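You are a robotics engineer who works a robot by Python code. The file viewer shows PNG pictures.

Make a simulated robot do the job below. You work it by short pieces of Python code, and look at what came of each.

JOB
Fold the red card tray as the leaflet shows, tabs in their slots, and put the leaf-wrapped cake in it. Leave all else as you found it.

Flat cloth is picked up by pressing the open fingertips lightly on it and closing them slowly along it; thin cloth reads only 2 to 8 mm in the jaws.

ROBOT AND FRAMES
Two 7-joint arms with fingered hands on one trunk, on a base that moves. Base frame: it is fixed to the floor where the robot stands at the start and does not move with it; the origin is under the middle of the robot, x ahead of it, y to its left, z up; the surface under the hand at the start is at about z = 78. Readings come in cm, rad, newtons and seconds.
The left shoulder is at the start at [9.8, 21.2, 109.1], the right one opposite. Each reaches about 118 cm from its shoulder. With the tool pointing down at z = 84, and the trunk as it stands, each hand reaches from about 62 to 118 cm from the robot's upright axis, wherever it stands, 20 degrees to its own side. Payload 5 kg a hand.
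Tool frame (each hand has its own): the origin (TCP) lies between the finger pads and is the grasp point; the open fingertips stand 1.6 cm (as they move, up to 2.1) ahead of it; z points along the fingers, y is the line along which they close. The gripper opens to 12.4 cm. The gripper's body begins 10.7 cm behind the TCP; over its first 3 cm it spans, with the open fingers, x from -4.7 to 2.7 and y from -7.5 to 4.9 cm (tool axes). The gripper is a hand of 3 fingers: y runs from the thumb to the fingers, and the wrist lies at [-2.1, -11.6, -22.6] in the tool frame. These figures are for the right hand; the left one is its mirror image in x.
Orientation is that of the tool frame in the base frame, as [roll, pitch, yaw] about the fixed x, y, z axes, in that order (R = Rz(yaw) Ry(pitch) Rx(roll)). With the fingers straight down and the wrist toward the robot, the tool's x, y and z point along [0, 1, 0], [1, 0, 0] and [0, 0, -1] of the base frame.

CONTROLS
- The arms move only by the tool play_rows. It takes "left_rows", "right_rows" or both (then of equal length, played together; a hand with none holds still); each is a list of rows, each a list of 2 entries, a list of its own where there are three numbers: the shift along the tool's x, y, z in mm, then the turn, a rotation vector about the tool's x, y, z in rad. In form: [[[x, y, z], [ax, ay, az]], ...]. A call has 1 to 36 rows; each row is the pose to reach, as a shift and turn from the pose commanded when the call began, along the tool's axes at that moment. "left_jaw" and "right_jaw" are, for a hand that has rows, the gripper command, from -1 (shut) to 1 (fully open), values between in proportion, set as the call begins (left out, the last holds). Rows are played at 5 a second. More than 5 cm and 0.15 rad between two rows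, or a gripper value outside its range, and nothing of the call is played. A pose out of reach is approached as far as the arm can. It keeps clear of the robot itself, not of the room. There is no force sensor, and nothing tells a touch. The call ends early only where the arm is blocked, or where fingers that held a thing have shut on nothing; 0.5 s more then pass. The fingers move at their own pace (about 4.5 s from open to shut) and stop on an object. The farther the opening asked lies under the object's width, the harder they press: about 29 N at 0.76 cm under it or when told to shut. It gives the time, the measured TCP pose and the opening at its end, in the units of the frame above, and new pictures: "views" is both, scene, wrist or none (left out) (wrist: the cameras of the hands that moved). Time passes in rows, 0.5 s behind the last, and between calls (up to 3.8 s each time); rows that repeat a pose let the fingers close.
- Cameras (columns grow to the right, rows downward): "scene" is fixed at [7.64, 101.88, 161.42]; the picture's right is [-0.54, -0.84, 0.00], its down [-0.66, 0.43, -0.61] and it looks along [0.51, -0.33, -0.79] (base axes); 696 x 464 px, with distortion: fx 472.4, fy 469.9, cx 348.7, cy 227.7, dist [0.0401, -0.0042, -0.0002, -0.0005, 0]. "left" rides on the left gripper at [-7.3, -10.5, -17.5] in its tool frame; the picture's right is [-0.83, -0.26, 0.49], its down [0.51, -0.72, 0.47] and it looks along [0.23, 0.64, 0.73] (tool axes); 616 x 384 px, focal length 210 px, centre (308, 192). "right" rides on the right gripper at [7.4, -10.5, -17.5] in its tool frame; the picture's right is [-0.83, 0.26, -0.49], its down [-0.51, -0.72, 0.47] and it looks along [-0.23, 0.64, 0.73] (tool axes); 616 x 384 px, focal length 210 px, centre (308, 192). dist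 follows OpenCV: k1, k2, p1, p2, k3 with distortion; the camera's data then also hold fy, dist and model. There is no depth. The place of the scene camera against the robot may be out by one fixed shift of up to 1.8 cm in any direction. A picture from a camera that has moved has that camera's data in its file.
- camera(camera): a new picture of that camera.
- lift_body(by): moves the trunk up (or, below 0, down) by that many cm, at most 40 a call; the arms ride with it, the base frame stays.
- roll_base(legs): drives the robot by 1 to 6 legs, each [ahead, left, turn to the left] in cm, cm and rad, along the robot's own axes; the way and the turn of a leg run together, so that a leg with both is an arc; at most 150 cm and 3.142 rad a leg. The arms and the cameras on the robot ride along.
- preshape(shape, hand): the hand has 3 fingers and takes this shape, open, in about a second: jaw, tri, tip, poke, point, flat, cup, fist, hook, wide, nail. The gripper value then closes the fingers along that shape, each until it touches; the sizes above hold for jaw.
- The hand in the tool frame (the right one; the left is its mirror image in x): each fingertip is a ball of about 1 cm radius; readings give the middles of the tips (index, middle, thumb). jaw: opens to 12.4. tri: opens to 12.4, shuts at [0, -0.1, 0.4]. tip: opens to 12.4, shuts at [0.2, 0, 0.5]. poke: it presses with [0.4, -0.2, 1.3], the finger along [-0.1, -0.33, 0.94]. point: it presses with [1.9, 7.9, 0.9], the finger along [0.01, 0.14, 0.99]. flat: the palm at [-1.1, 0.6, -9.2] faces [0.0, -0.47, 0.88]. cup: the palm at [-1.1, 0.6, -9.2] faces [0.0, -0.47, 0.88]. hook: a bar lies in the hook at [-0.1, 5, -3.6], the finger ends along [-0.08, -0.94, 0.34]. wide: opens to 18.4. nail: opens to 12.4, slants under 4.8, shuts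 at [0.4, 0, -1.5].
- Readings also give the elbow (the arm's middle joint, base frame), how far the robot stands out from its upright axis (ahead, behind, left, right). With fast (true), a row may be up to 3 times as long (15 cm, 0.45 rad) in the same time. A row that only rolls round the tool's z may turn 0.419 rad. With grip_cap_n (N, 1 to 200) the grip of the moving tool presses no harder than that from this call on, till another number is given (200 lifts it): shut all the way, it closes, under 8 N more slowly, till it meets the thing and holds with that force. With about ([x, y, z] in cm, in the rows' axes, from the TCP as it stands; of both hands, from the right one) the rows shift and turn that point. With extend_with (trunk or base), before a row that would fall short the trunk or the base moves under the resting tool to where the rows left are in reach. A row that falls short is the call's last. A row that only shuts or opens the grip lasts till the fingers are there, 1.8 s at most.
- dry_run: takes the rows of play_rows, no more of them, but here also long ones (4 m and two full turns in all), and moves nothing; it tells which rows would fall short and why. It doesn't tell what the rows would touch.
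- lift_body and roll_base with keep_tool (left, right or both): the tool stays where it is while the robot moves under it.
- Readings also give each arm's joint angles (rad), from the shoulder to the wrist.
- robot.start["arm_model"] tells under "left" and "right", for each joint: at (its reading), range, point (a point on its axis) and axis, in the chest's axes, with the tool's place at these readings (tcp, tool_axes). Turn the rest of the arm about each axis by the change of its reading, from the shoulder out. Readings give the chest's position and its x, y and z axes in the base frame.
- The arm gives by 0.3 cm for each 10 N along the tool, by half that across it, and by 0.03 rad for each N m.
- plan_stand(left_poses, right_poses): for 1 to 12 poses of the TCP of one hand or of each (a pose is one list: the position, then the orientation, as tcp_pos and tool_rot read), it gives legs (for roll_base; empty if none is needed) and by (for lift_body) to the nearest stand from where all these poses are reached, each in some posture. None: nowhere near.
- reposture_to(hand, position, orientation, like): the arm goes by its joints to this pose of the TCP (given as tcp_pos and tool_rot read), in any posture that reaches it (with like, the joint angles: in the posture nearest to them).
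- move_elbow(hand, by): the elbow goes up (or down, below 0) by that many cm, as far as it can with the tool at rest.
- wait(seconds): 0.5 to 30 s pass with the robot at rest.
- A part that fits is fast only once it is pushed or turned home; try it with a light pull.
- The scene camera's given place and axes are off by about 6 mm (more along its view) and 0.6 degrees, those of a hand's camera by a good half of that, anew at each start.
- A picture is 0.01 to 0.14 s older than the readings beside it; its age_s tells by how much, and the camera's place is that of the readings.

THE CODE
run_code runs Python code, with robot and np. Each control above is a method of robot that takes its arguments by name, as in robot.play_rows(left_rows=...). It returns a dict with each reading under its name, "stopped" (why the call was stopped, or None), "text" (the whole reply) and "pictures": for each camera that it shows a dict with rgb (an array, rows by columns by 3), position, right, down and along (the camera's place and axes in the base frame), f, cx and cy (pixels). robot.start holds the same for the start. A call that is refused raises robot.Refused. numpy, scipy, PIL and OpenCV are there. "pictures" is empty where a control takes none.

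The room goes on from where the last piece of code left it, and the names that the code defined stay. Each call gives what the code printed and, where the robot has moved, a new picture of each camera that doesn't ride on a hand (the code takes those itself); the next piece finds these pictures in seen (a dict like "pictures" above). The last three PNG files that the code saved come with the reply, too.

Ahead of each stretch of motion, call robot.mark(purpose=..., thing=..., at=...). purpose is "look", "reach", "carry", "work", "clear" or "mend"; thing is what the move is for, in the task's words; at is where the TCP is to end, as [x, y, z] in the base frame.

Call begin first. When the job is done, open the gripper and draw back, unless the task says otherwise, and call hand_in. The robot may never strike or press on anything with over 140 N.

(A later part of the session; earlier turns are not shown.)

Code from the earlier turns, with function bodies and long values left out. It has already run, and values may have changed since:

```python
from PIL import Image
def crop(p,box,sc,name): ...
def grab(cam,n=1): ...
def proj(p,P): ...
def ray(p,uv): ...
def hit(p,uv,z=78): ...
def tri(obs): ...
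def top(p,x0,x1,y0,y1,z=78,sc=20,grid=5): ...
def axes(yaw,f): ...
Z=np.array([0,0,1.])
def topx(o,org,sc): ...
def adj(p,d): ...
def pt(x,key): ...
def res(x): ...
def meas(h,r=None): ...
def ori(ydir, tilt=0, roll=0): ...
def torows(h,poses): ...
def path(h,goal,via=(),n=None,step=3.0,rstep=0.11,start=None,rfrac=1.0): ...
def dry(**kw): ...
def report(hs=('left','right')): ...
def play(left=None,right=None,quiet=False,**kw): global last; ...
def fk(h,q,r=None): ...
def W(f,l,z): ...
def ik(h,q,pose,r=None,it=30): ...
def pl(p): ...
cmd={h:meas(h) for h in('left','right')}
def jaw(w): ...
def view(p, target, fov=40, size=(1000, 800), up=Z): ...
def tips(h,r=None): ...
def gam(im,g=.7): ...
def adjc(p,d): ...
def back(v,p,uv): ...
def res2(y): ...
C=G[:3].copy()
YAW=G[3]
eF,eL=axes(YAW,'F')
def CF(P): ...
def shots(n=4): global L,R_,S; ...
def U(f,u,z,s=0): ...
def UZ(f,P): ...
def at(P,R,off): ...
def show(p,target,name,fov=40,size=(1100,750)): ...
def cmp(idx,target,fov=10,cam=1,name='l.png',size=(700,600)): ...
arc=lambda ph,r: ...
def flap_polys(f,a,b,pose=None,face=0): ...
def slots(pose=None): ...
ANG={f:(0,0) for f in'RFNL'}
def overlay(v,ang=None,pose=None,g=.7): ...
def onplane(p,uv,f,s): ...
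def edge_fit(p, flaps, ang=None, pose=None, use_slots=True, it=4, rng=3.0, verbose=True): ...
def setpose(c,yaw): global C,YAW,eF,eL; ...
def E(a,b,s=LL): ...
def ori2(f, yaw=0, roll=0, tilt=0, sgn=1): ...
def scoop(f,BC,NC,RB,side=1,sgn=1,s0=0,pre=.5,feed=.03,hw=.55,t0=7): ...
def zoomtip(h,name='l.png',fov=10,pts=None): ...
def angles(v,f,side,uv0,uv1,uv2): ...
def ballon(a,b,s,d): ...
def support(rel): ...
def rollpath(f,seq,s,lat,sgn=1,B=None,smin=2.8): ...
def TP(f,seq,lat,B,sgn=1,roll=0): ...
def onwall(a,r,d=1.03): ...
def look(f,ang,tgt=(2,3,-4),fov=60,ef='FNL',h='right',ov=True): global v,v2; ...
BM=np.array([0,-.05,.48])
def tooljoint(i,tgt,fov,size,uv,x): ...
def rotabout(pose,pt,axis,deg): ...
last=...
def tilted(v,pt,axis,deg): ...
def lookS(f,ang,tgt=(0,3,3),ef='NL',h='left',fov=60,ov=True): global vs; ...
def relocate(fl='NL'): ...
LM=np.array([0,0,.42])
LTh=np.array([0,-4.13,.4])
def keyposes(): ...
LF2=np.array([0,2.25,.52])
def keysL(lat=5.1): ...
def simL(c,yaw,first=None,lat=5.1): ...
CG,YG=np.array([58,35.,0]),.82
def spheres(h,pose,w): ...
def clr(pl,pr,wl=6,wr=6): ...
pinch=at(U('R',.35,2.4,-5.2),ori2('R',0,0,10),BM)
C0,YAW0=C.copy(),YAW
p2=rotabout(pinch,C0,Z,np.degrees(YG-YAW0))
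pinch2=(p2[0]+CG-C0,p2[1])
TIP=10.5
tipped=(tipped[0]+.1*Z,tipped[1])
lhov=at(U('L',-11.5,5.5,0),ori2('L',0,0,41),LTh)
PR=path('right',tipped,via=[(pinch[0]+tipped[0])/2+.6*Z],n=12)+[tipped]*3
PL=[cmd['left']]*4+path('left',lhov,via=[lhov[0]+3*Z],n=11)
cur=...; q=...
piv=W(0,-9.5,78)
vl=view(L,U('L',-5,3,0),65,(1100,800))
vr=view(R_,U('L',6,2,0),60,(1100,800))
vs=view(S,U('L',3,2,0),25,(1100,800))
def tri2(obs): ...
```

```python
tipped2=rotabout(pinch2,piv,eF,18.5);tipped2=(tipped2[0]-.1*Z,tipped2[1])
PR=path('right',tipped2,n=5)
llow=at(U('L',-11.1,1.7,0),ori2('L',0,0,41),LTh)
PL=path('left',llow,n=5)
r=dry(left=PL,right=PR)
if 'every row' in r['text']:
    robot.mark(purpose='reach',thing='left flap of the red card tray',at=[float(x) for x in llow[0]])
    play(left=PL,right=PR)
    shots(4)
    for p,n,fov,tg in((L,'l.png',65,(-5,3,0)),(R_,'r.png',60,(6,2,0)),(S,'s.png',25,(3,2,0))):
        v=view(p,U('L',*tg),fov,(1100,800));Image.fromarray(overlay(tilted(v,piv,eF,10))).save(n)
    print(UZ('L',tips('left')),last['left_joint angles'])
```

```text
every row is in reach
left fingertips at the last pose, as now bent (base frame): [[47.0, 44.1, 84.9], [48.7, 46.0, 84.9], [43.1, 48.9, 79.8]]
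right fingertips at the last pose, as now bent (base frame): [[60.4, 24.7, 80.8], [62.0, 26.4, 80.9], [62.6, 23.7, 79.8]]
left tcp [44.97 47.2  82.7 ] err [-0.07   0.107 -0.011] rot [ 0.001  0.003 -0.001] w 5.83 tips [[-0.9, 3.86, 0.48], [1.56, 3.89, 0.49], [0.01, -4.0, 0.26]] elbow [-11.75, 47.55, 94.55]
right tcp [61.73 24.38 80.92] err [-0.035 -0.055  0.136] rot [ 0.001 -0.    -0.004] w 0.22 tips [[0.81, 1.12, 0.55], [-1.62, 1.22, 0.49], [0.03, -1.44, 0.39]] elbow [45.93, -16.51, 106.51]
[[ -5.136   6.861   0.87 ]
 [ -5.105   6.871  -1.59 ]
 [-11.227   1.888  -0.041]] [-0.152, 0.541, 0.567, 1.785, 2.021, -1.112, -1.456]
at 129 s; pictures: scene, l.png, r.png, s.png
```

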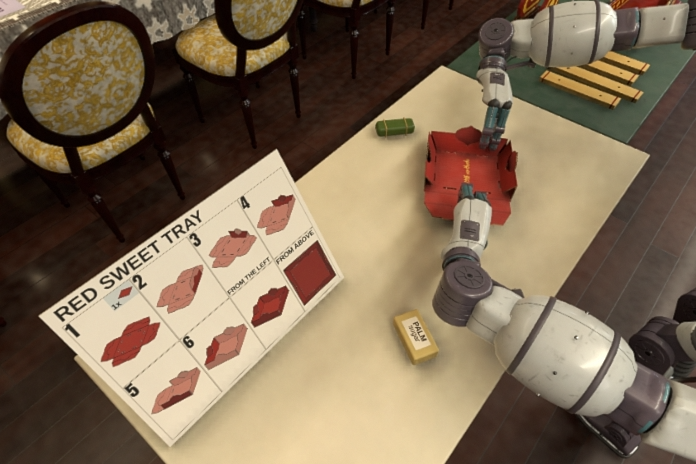

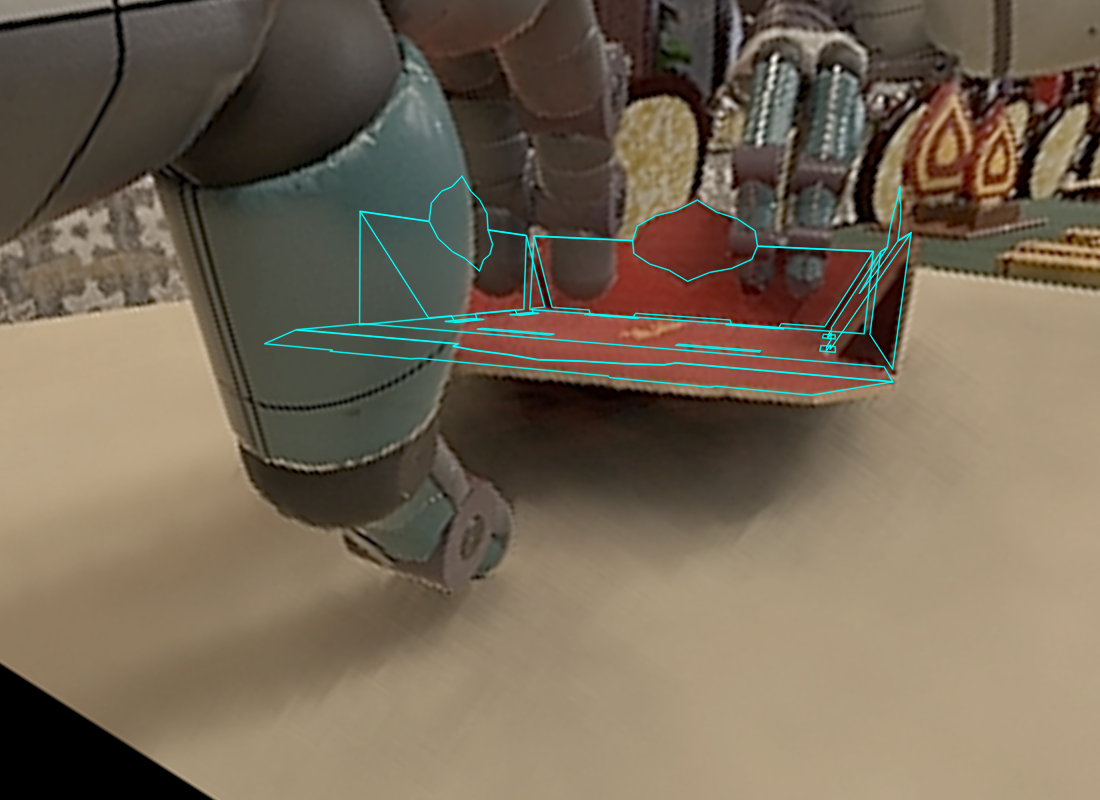

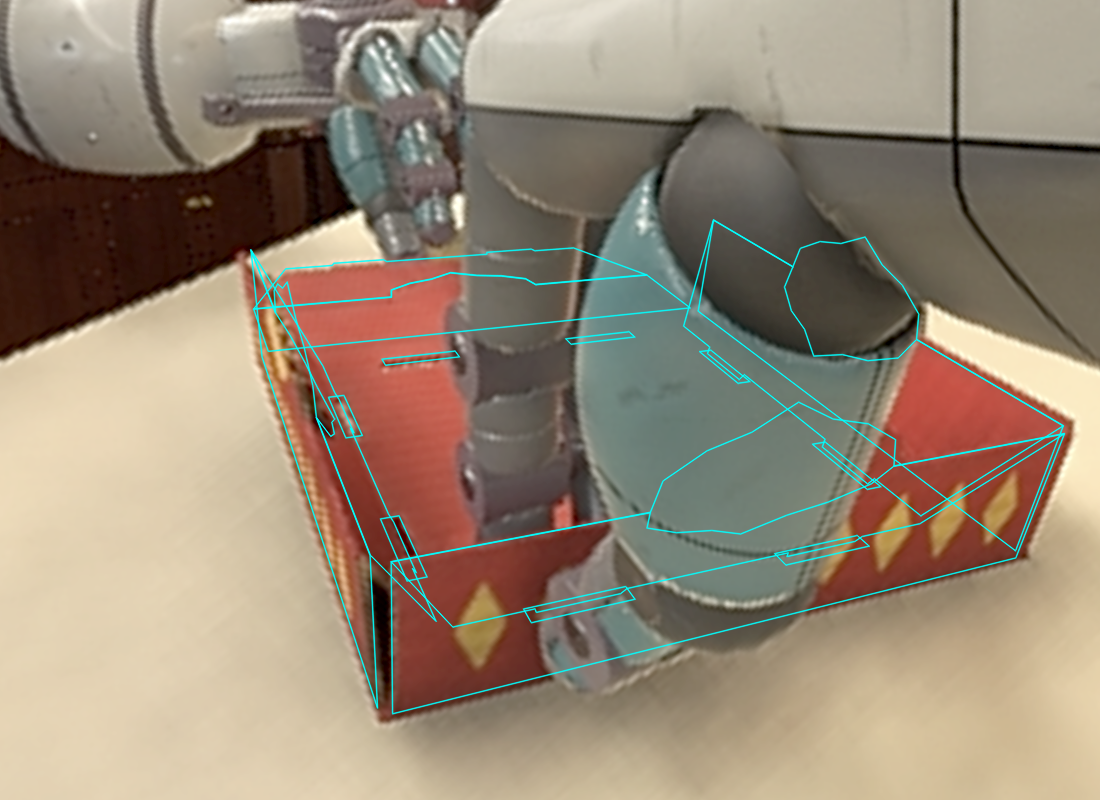

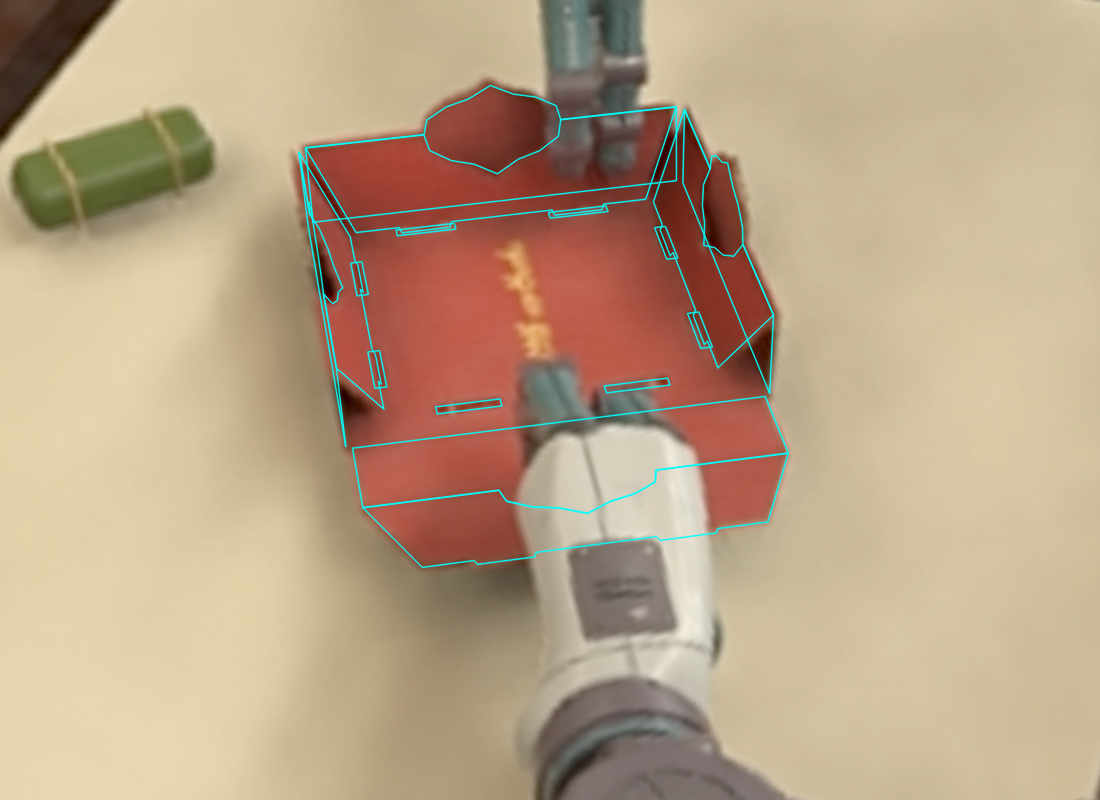

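```python
lund=at(U('L',-5.5,1.45,0),ori2('L',0,0,41),LTh)
PL=path('left',lund,n=6)
t3=rotabout(pinch2,piv,eF,12);t3=(t3[0]-.05*Z,t3[1])
PR=[cmd['right']]*3+path('right',t3,n=3)
robot.mark(purpose='reach',thing='left flap of the red card tray',at=[float(x) for x in lund[0]])
play(left=PL,right=PR)
RF7=np.array([0,4.5,.55])
rabove=at(U('R',5.9,2.5,-4.7),ori2('R',0,0,3),RF7)
rpress=at(U('R',6.6,.3,-4.6),ori2('R',0,0,-5),RF7)
rmid=at(U('R',.45,2.6,-5.1),ori2('R',0,0,11),BM)
PR=path('right',rmid,n=4)+path('right',rpress,via=[rabove[0]+.4*Z],start=rmid,n=9)+[rpress]
for p in PR:print(UZ('R',p[0]),UZ('R',p[0]+p[1]@RF7))
robot.mark(purpose='work',thing='hold down the floor of the red card tray',at=[float(x) for x in rpress[0]])
play(right=PR,right_jaw=jaw(7))
shots(4);ANG['L']=(25,0)
for p,n,fov,tg in((L,'l.png',65,(-3,3,2)),(R_,'r.png',60,(4,2,2)),(S,'s.png',25,(3,2,0))):
    v=view(p,U('L',*tg),fov,(1100,800));Image.fromarray(overlay(v)).save(n)
print(UZ('L',tips('left')),UZ('R',tips('right')))
```

```text
left tcp [49.3  43.34 82.35] err [ 0.165  0.068 -0.111] rot [ 0.001  0.003 -0.001] w 6.05 tips [[-0.9, 3.86, 0.48], [1.56, 3.89, 0.49], [0.04, -4.21, 0.42]] elbow [-8.22, 47.13, 93.38]
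right tcp [61.54 24.6  81.03] err [ 0.015 -0.06   0.162] rot [ 0.002  0.004 -0.003] w 0.22 tips [[0.81, 1.12, 0.55], [-1.66, 1.15, 0.43], [0.0, -1.46, 0.46]] elbow [46.44, -17.64, 107.08]
[-0.046  2.908 -5.145] [ 4.371  3.925 -5.08 ]
[ 0.128  2.974 -5.128] [ 4.599  3.725 -5.088]
[ 0.303  3.041 -5.11 ] [ 4.811  3.522 -5.095]
[ 0.407  3.081 -5.1  ] [ 4.93   3.399 -5.1  ]
[ 0.507  3.089 -5.06 ] [ 5.032  3.359 -5.06 ]
[ 0.8    3.046 -4.948] [ 5.332  3.171 -4.948]
[ 1.126  2.872 -4.837] [ 5.659  2.822 -4.837]
[ 1.4    2.612 -4.756] [ 5.928  2.386 -4.756]
[ 1.63   2.307 -4.698] [ 6.145  1.905 -4.698]
[ 1.826  1.976 -4.655] [ 6.323  1.4   -4.655]
[ 1.998  1.631 -4.624] [ 6.469  0.881 -4.624]
[ 2.125  1.34  -4.605] [ 6.569  0.447 -4.605]
[ 2.165  1.24  -4.6  ] [ 6.6  0.3 -4.6]
[ 2.165  1.24  -4.6  ] [ 6.6  0.3 -4.6]
right tcp [60.27 26.66 80.25] err [0.06  0.014 1.01 ] rot [0.018 0.021 0.005] w 6.65 tips [[0.92, 4.08, 0.48], [-1.52, 4.36, 0.49], [-0.04, -4.59, 0.29]] elbow [48.33, -16.62, 111.8]
[[ 0.546  6.695  0.875]
 [ 0.582  6.712 -1.585]
 [-5.554  1.646 -0.094]] [[ 6.17   1.529 -5.488]
 [ 6.461  1.5   -3.05 ]
 [-2.468  2.234 -4.488]]
at 134 s; pictures: scene, l.png, r.png, s.png
```

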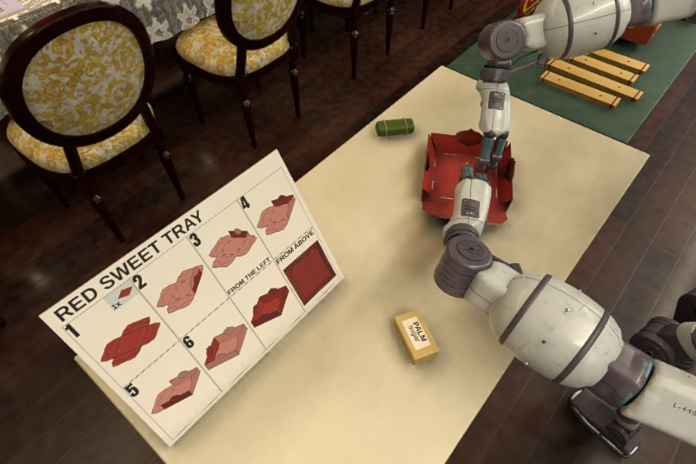

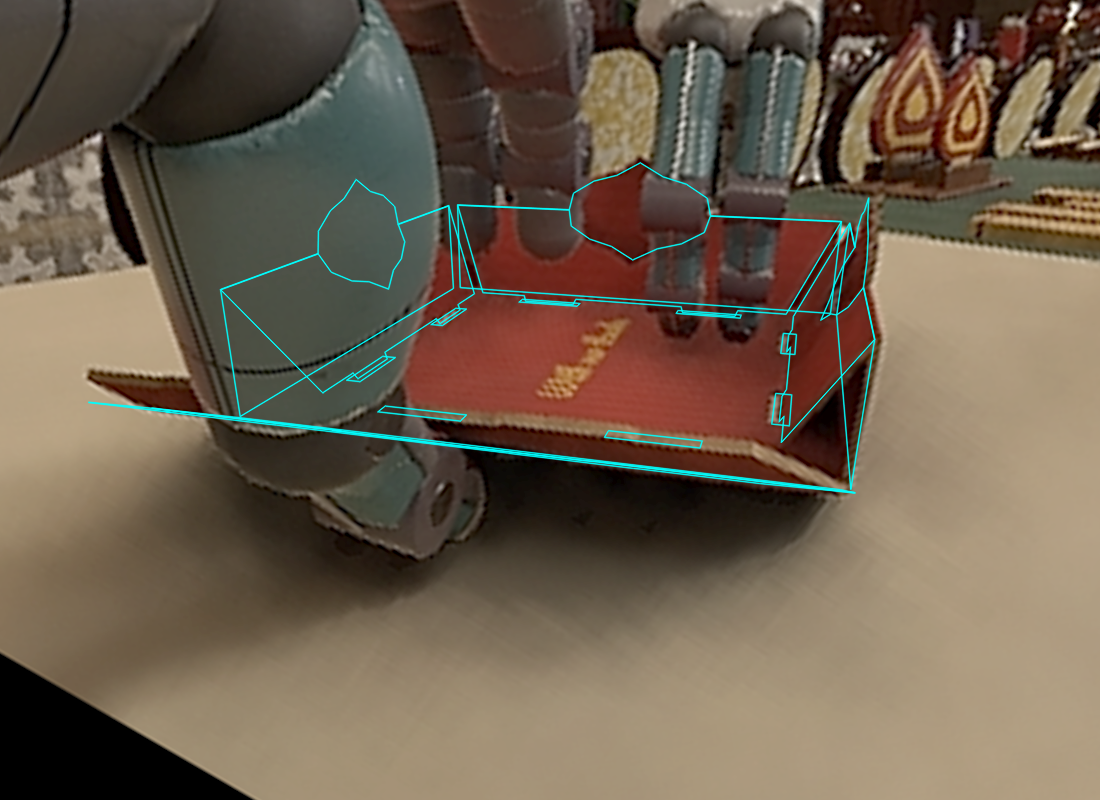

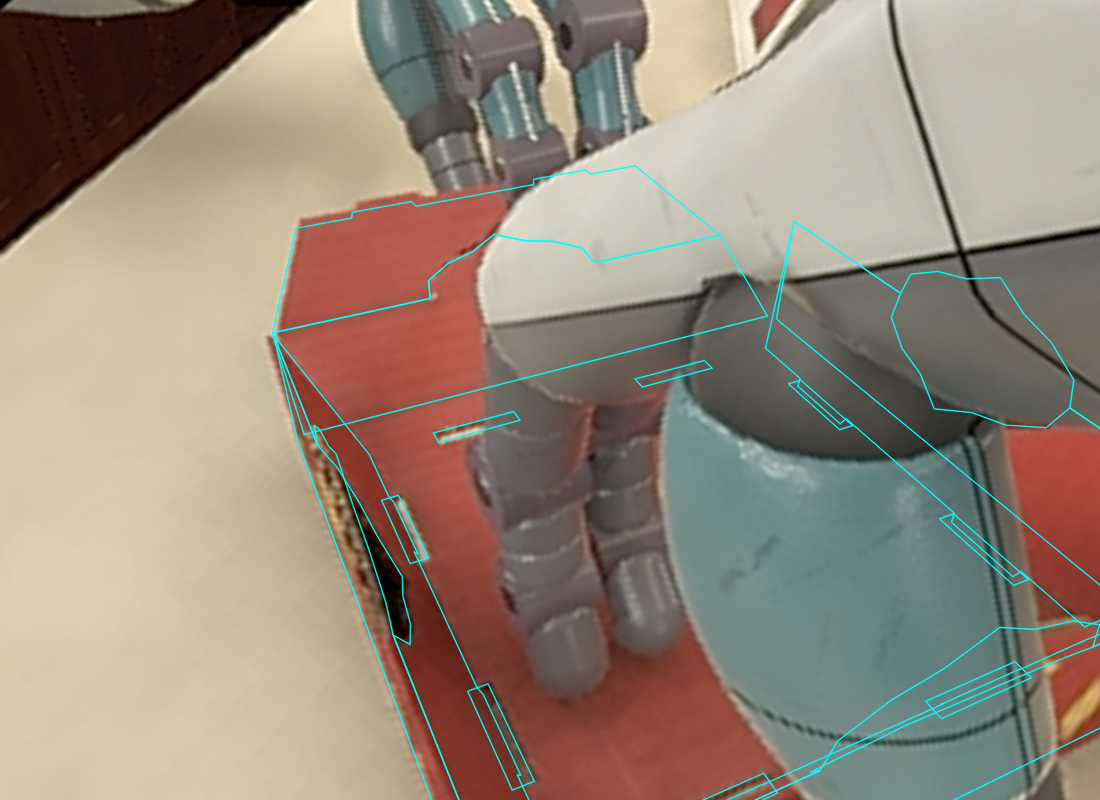

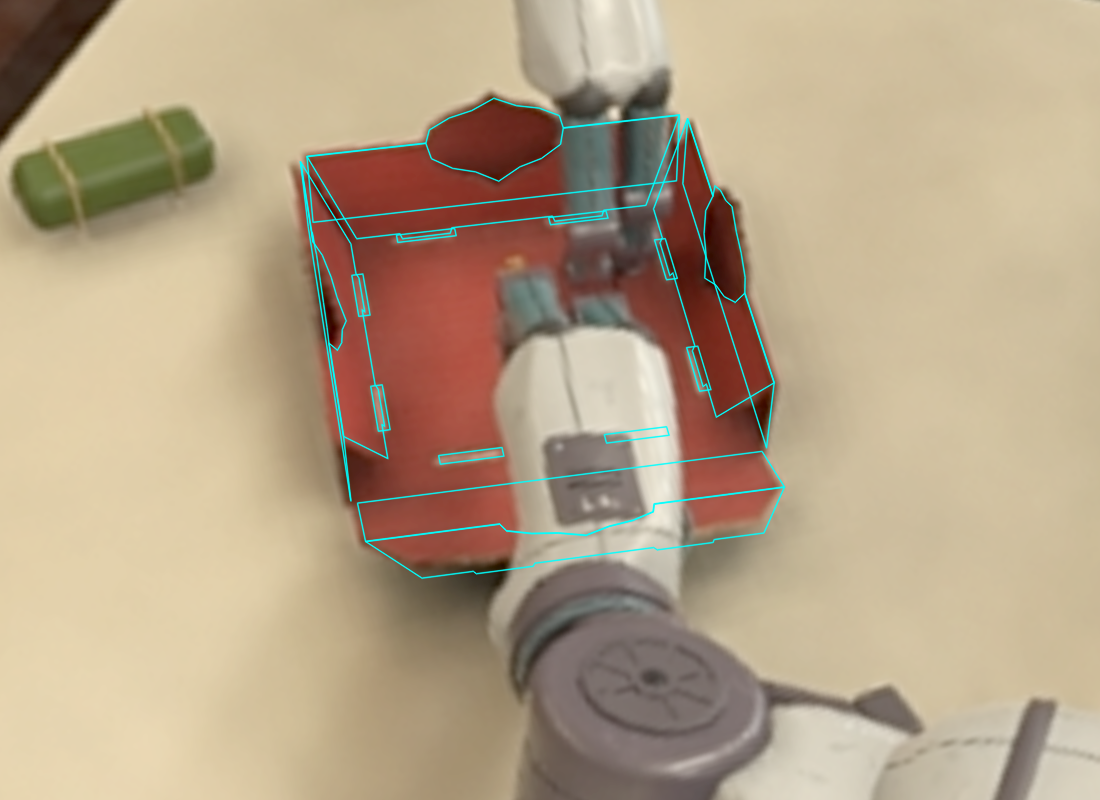

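```python
arc=[(33,5.3),(44,5),(56,4.8),(68,4.7),(79,4.6),(88,4.5)]
seq=[(*onwall(a,r,1.0),t) for (a,r),t in zip(arc,np.linspace(41,37,6))]
PL=TP('L',seq,0,LTh)
print(np.round(seq,2),[float(clr(a,meas('right'),6,6.6)) for a in PL])
r=dry(left=PL)
if 'every row' in r['text'] and min(clr(a,meas('right'),6,6.6) for a in PL)>1:
    robot.mark(purpose='work',thing='fold up the left wall of the red card tray',at=[float(x) for x in PL[-1][0]])
    play(left=PL)
def lookL(ang,ov=True,tg=(0,4,3)):
    global vl,vr,vs
    shots(4);ANG['L']=ang;o=[]
    for p,n,fov,t in((L,'l.png',62,tg),(R_,'r.png',40,(tg[0],tg[1],5)),(S,'s.png',20,(3,2,0))):
        v=view(p,U('L',*t),fov,(1100,800));Image.fromarray(overlay(v) if ov else gam(v['rgb'])).save(n);o.append(v)
    vl,vr,vs=o;print(UZ('L',tips('left')))
lookL((88,5))
```

```text
[[-4.99  2.08 41.  ]
 [-4.29  2.78 40.2 ]
 [-3.51  3.45 39.4 ]
 [-2.69  4.01 38.6 ]
 [-1.86  4.35 37.8 ]
 [-1.16  4.49 37.  ]] [8.3, 7.6, 6.8, 6.0, 5.2, 4.5]
every row is in reach
left fingertips at the last pose, as now bent (base frame): [[54.5, 37.1, 87.2], [56.2, 39.0, 87.2], [50.3, 42.2, 82.6]]
left tcp [52.51 40.2  85.42] err [0.051 0.03  0.123] rot [ 0.004 -0.    -0.002] w 5.93 tips [[-0.9, 3.86, 0.48], [1.56, 3.89, 0.49], [-0.02, -3.99, 0.34]] elbow [-6.46, 50.25, 94.65]
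[[ 5.292  9.35   0.856]
 [ 5.327  9.367 -1.604]
 [-1.069  4.754 -0.051]]
at 136 s; pictures: scene, l.png, r.png, s.png
```

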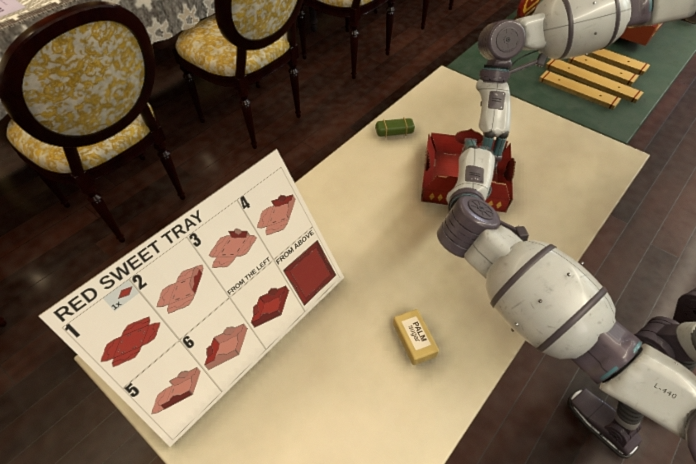

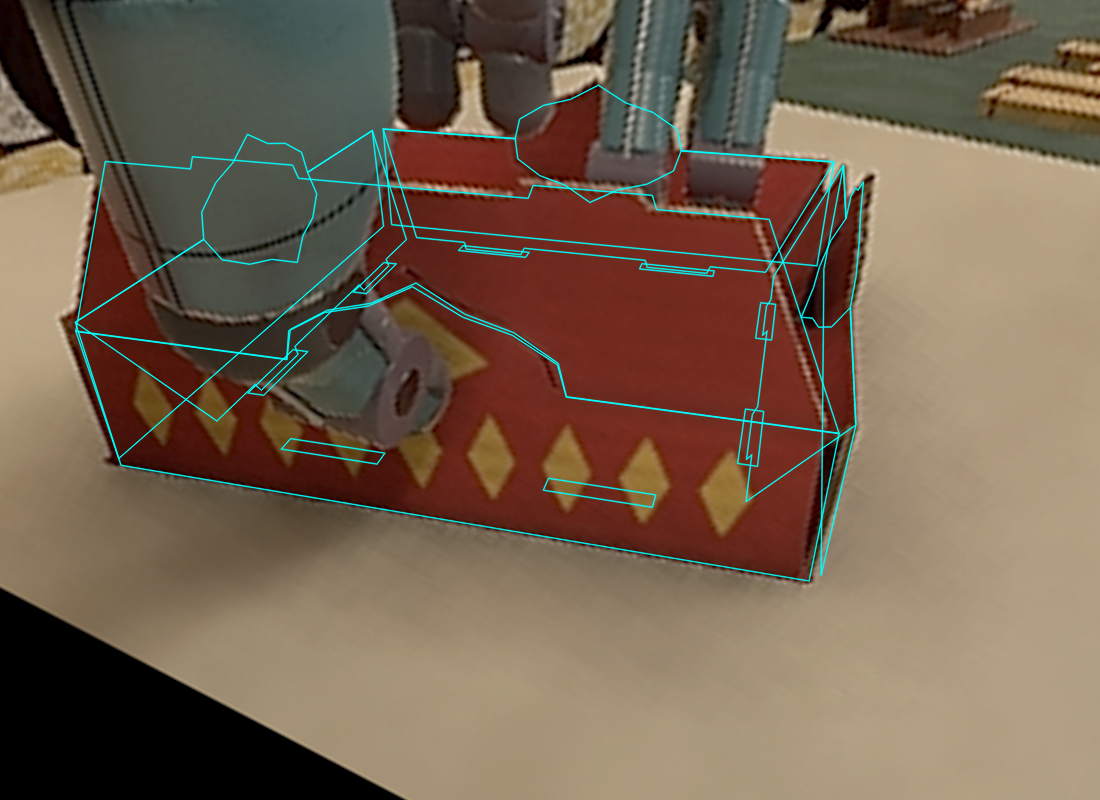

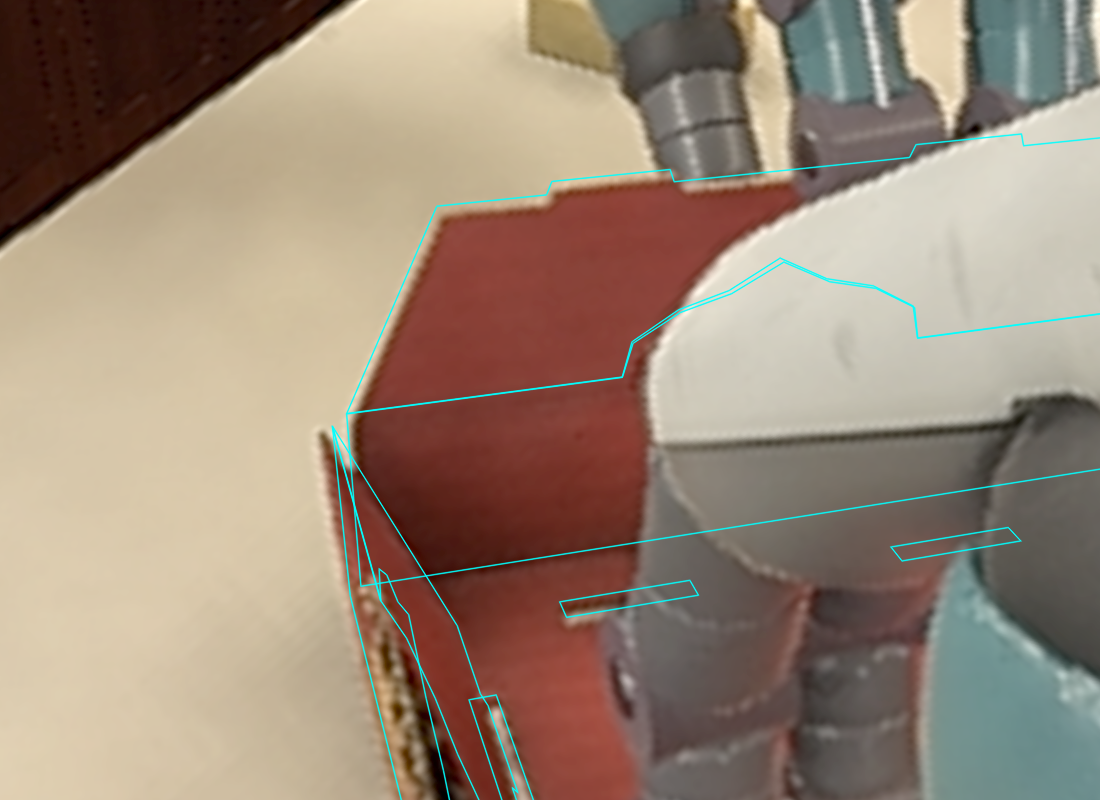

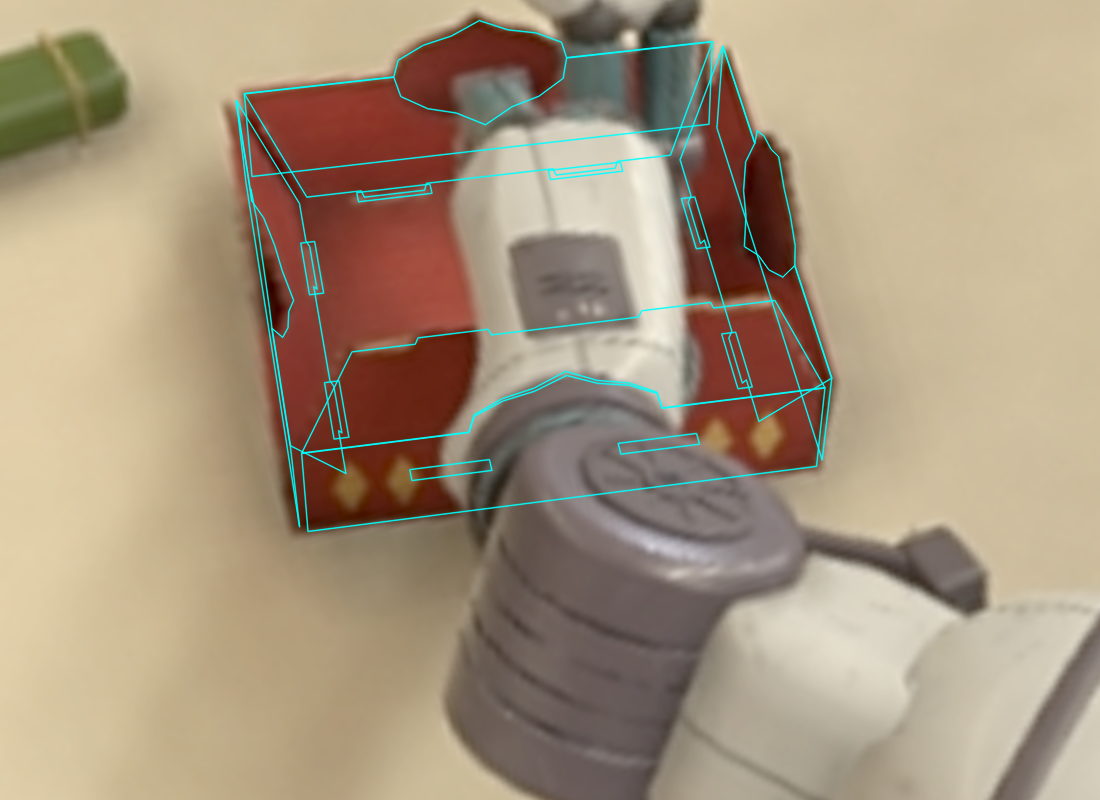

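```python
seq=[(3.2,8.7,0,37.5),(1.6,9.0,.4,38),(-.6,9.0,1.3,38.5),(-2.9,8.8,2.4,39),(-5.0,8.5,3.5,39.5),(-7.0,8.0,4.4,40),(-8.5,7.1,4.9,40),(-9.0,5.9,5.1,40),(-8.9,5.0,5.1,40)]
PL=[at(U('L',u,z,s),ori2('L',0,0,t),LF2) for u,z,s,t in seq]
r=dry(left=PL)
if 'every row' in r['text']:
    robot.mark(purpose='reach',thing='inner panel of the left wall of the red card tray',at=[float(x) for x in PL[-1][0]])
    play(left=PL,left_jaw=jaw(2.6),grip_cap_n=25)
    lookL((44,5),tg=(-5,4,5))
```

```text
every row is in reach
left fingertips at the last pose, as now bent (base frame): [[41.5, 42.2, 84.1], [43.2, 44.1, 84.1], [37.6, 47.1, 79.1]]
left tcp [39.79 45.22 81.94] err [ 0.212  0.006 -0.012] rot [-0.002 -0.001 -0.003] w 2.46 tips [[-0.81, 2.19, 0.47], [1.56, 2.2, 0.5], [-0.05, -2.36, 0.48]] elbow [-16.19, 45.49, 95.43]
[[ -8.832   4.993   5.766]
 [ -8.798   4.974   3.396]
 [-12.301   2.052   4.998]]
at 139 s; pictures: scene, l.png, r.png, s.png
```

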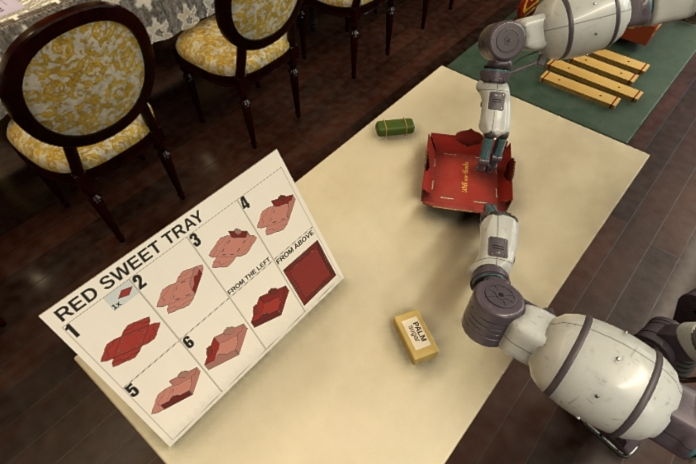

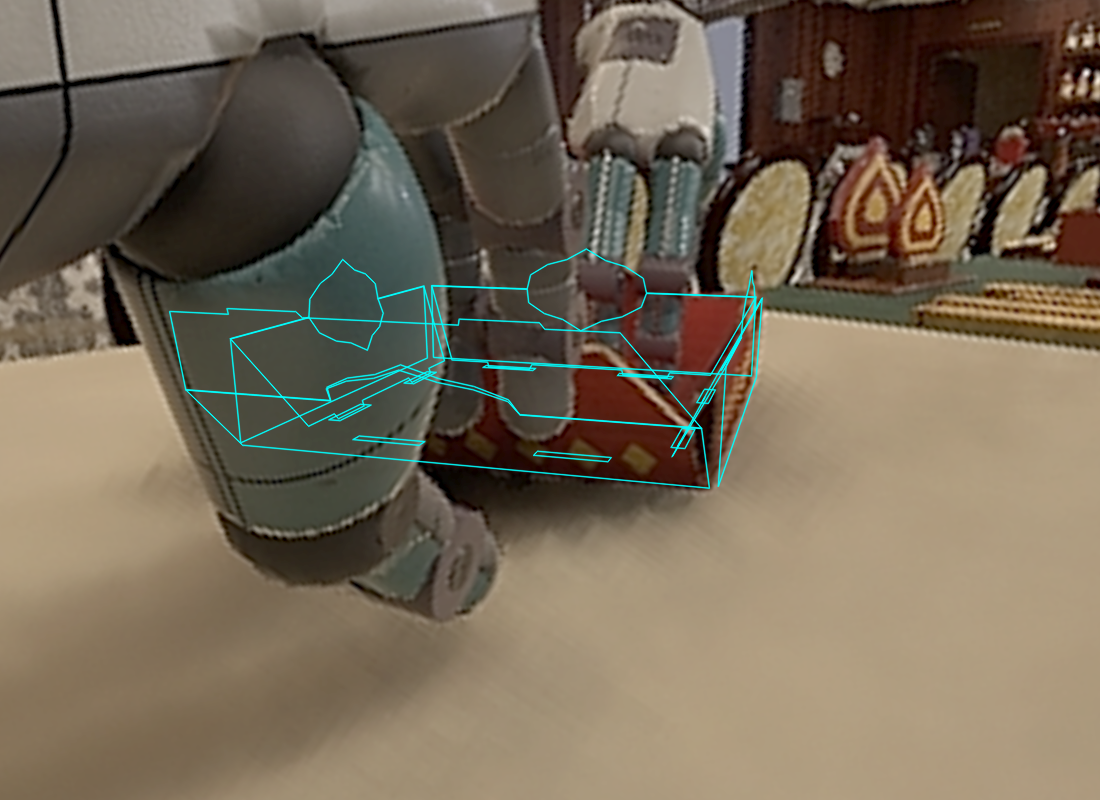

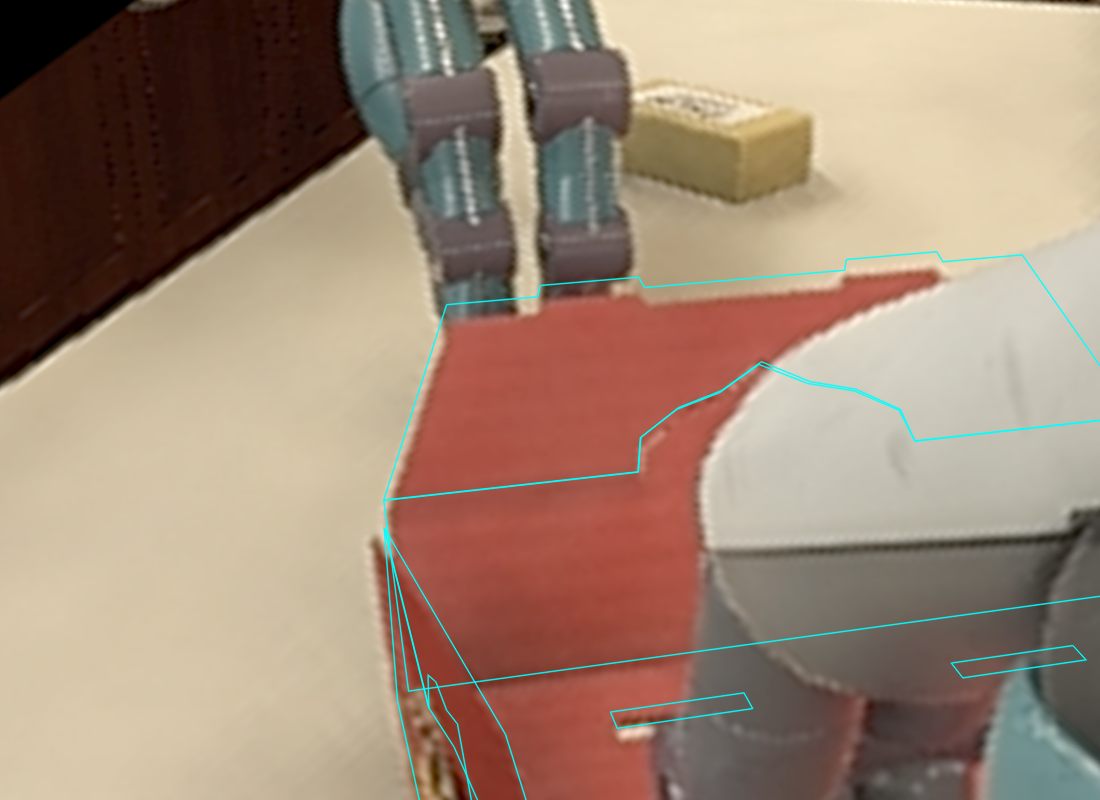

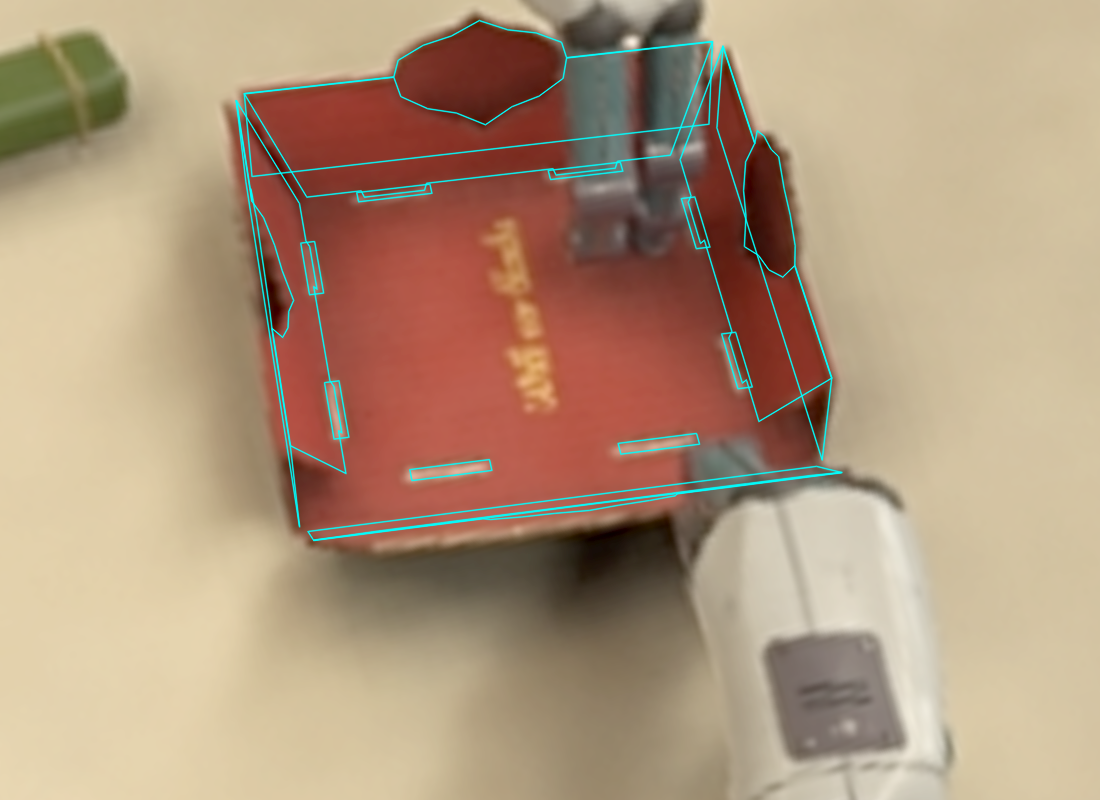

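```python
LAT=5.25
seq=[(-8.0,4.65,40),(-6.6,5.5,40.5),(-4.6,6.5,41),(-3.2,6.95,41),(-2.0,7.15,41)]
PL=TP('L',seq,LAT,LF2)
robot.mark(purpose='work',thing='fold over the inner panel of the left wall of the red card tray',at=[float(x) for x in PL[-1][0]])
play(left=PL)
lookL((72,25),tg=(-1,4,5))
```

```text
left tcp [44.68 40.25 84.08] err [ 0.146 -0.135  0.014] rot [-0.003 -0.     0.001] w 2.51 tips [[-0.88, 2.29, 0.52], [1.56, 2.2, 0.5], [-0.05, -2.36, 0.48]] elbow [-13.32, 45.42, 94.08]
[[-1.772  7.196  6.124]
 [-1.856  7.147  3.685]
 [-5.303  4.167  5.304]]
at 140 s; pictures: scene, l.png, r.png, s.png
```

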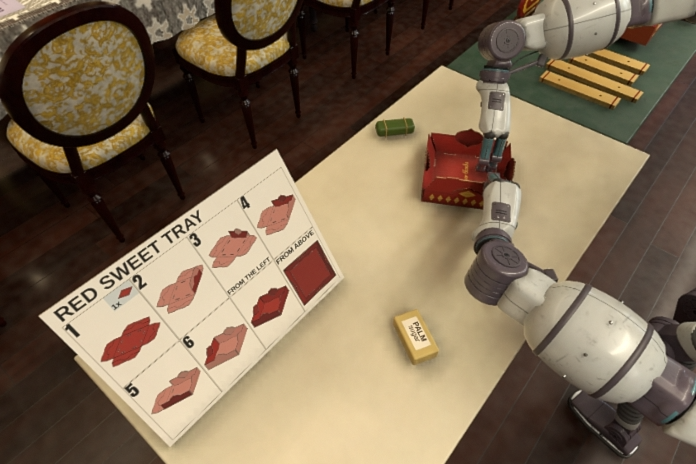

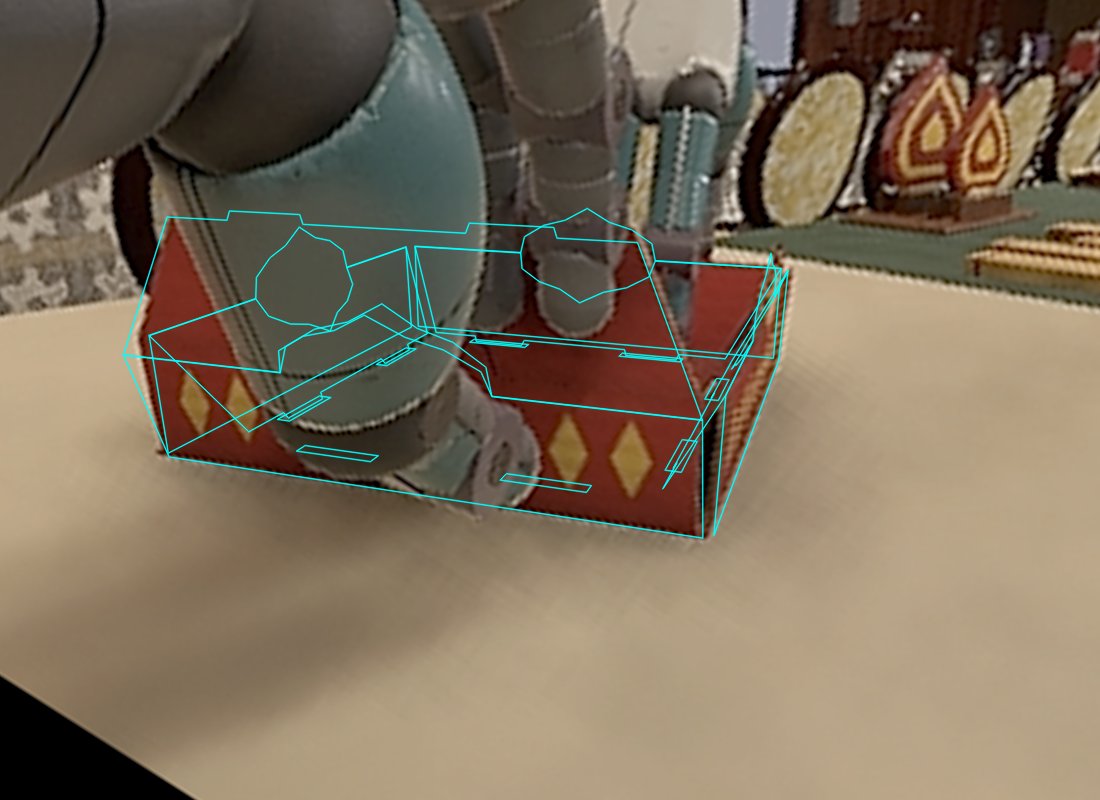

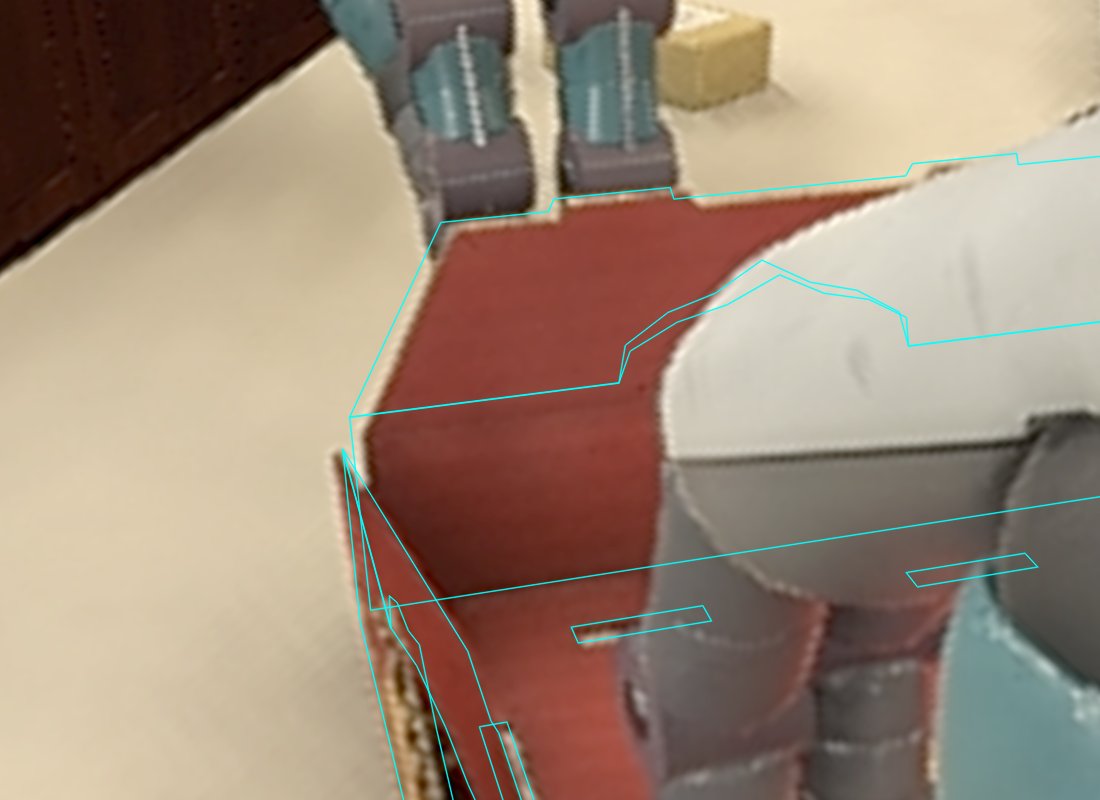

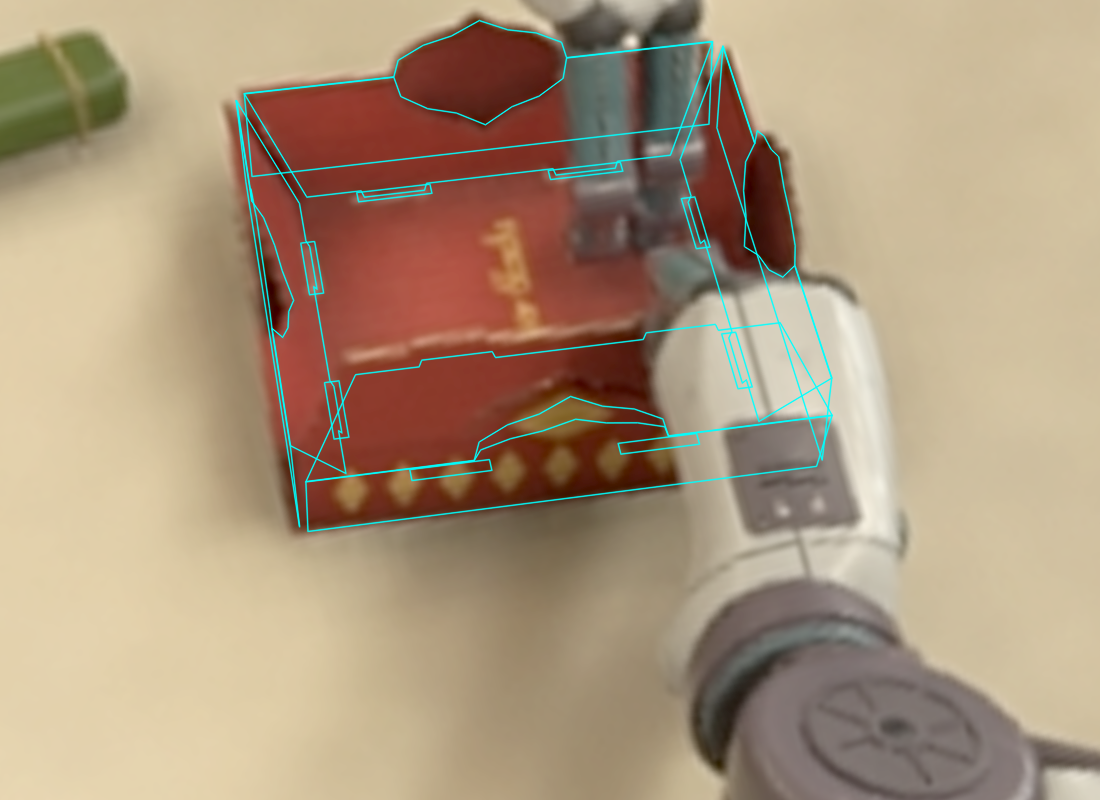

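```python
seq=[(-1,7.35,41),(0,7.45,41),(.9,7.3,41),(1.7,6.85,38),(2.25,6.15,31),(2.6,5.35,23),(2.75,4.6,15)]
PL=TP('L',seq,LAT-.05,LF2)
seq2=[(.55,3.65,8),(.5,3.2,2),(.42,2.8,-3),(.35,2.45,-6),(.3,2.15,-7),(.3,2.0,-7)]
PL2=TP('L',seq2,LAT-.1,LM)
print([float(clr(a,meas('right'),2.6,6.6)) for a in PL+PL2])
robot.mark(purpose='work',thing='fold over the inner panel of the left wall of the red card tray',at=[float(x) for x in PL[-1][0]])
play(left=PL)
lookL((85,105),tg=(1,3,5))
```

```text
[10.2, 9.2, 8.3, 7.5, 6.8, 6.0, 5.3, 4.8, 4.4, 4.1, 3.9, 3.9, 3.9]
left tcp [48.   37.26 82.65] err [ 0.156 -0.104  0.13 ] rot [ 0.002 -0.003 -0.001] w 2.56 tips [[-0.88, 2.29, 0.52], [1.5, 2.25, 0.42], [-0.05, -2.36, 0.48]] elbow [-6.96, 55.69, 100.43]
[[ 2.972  4.74   6.052]
 [ 2.91   4.833  3.673]
 [-1.528  3.574  5.214]]
at 142 s; pictures: scene, l.png, r.png, s.png
```

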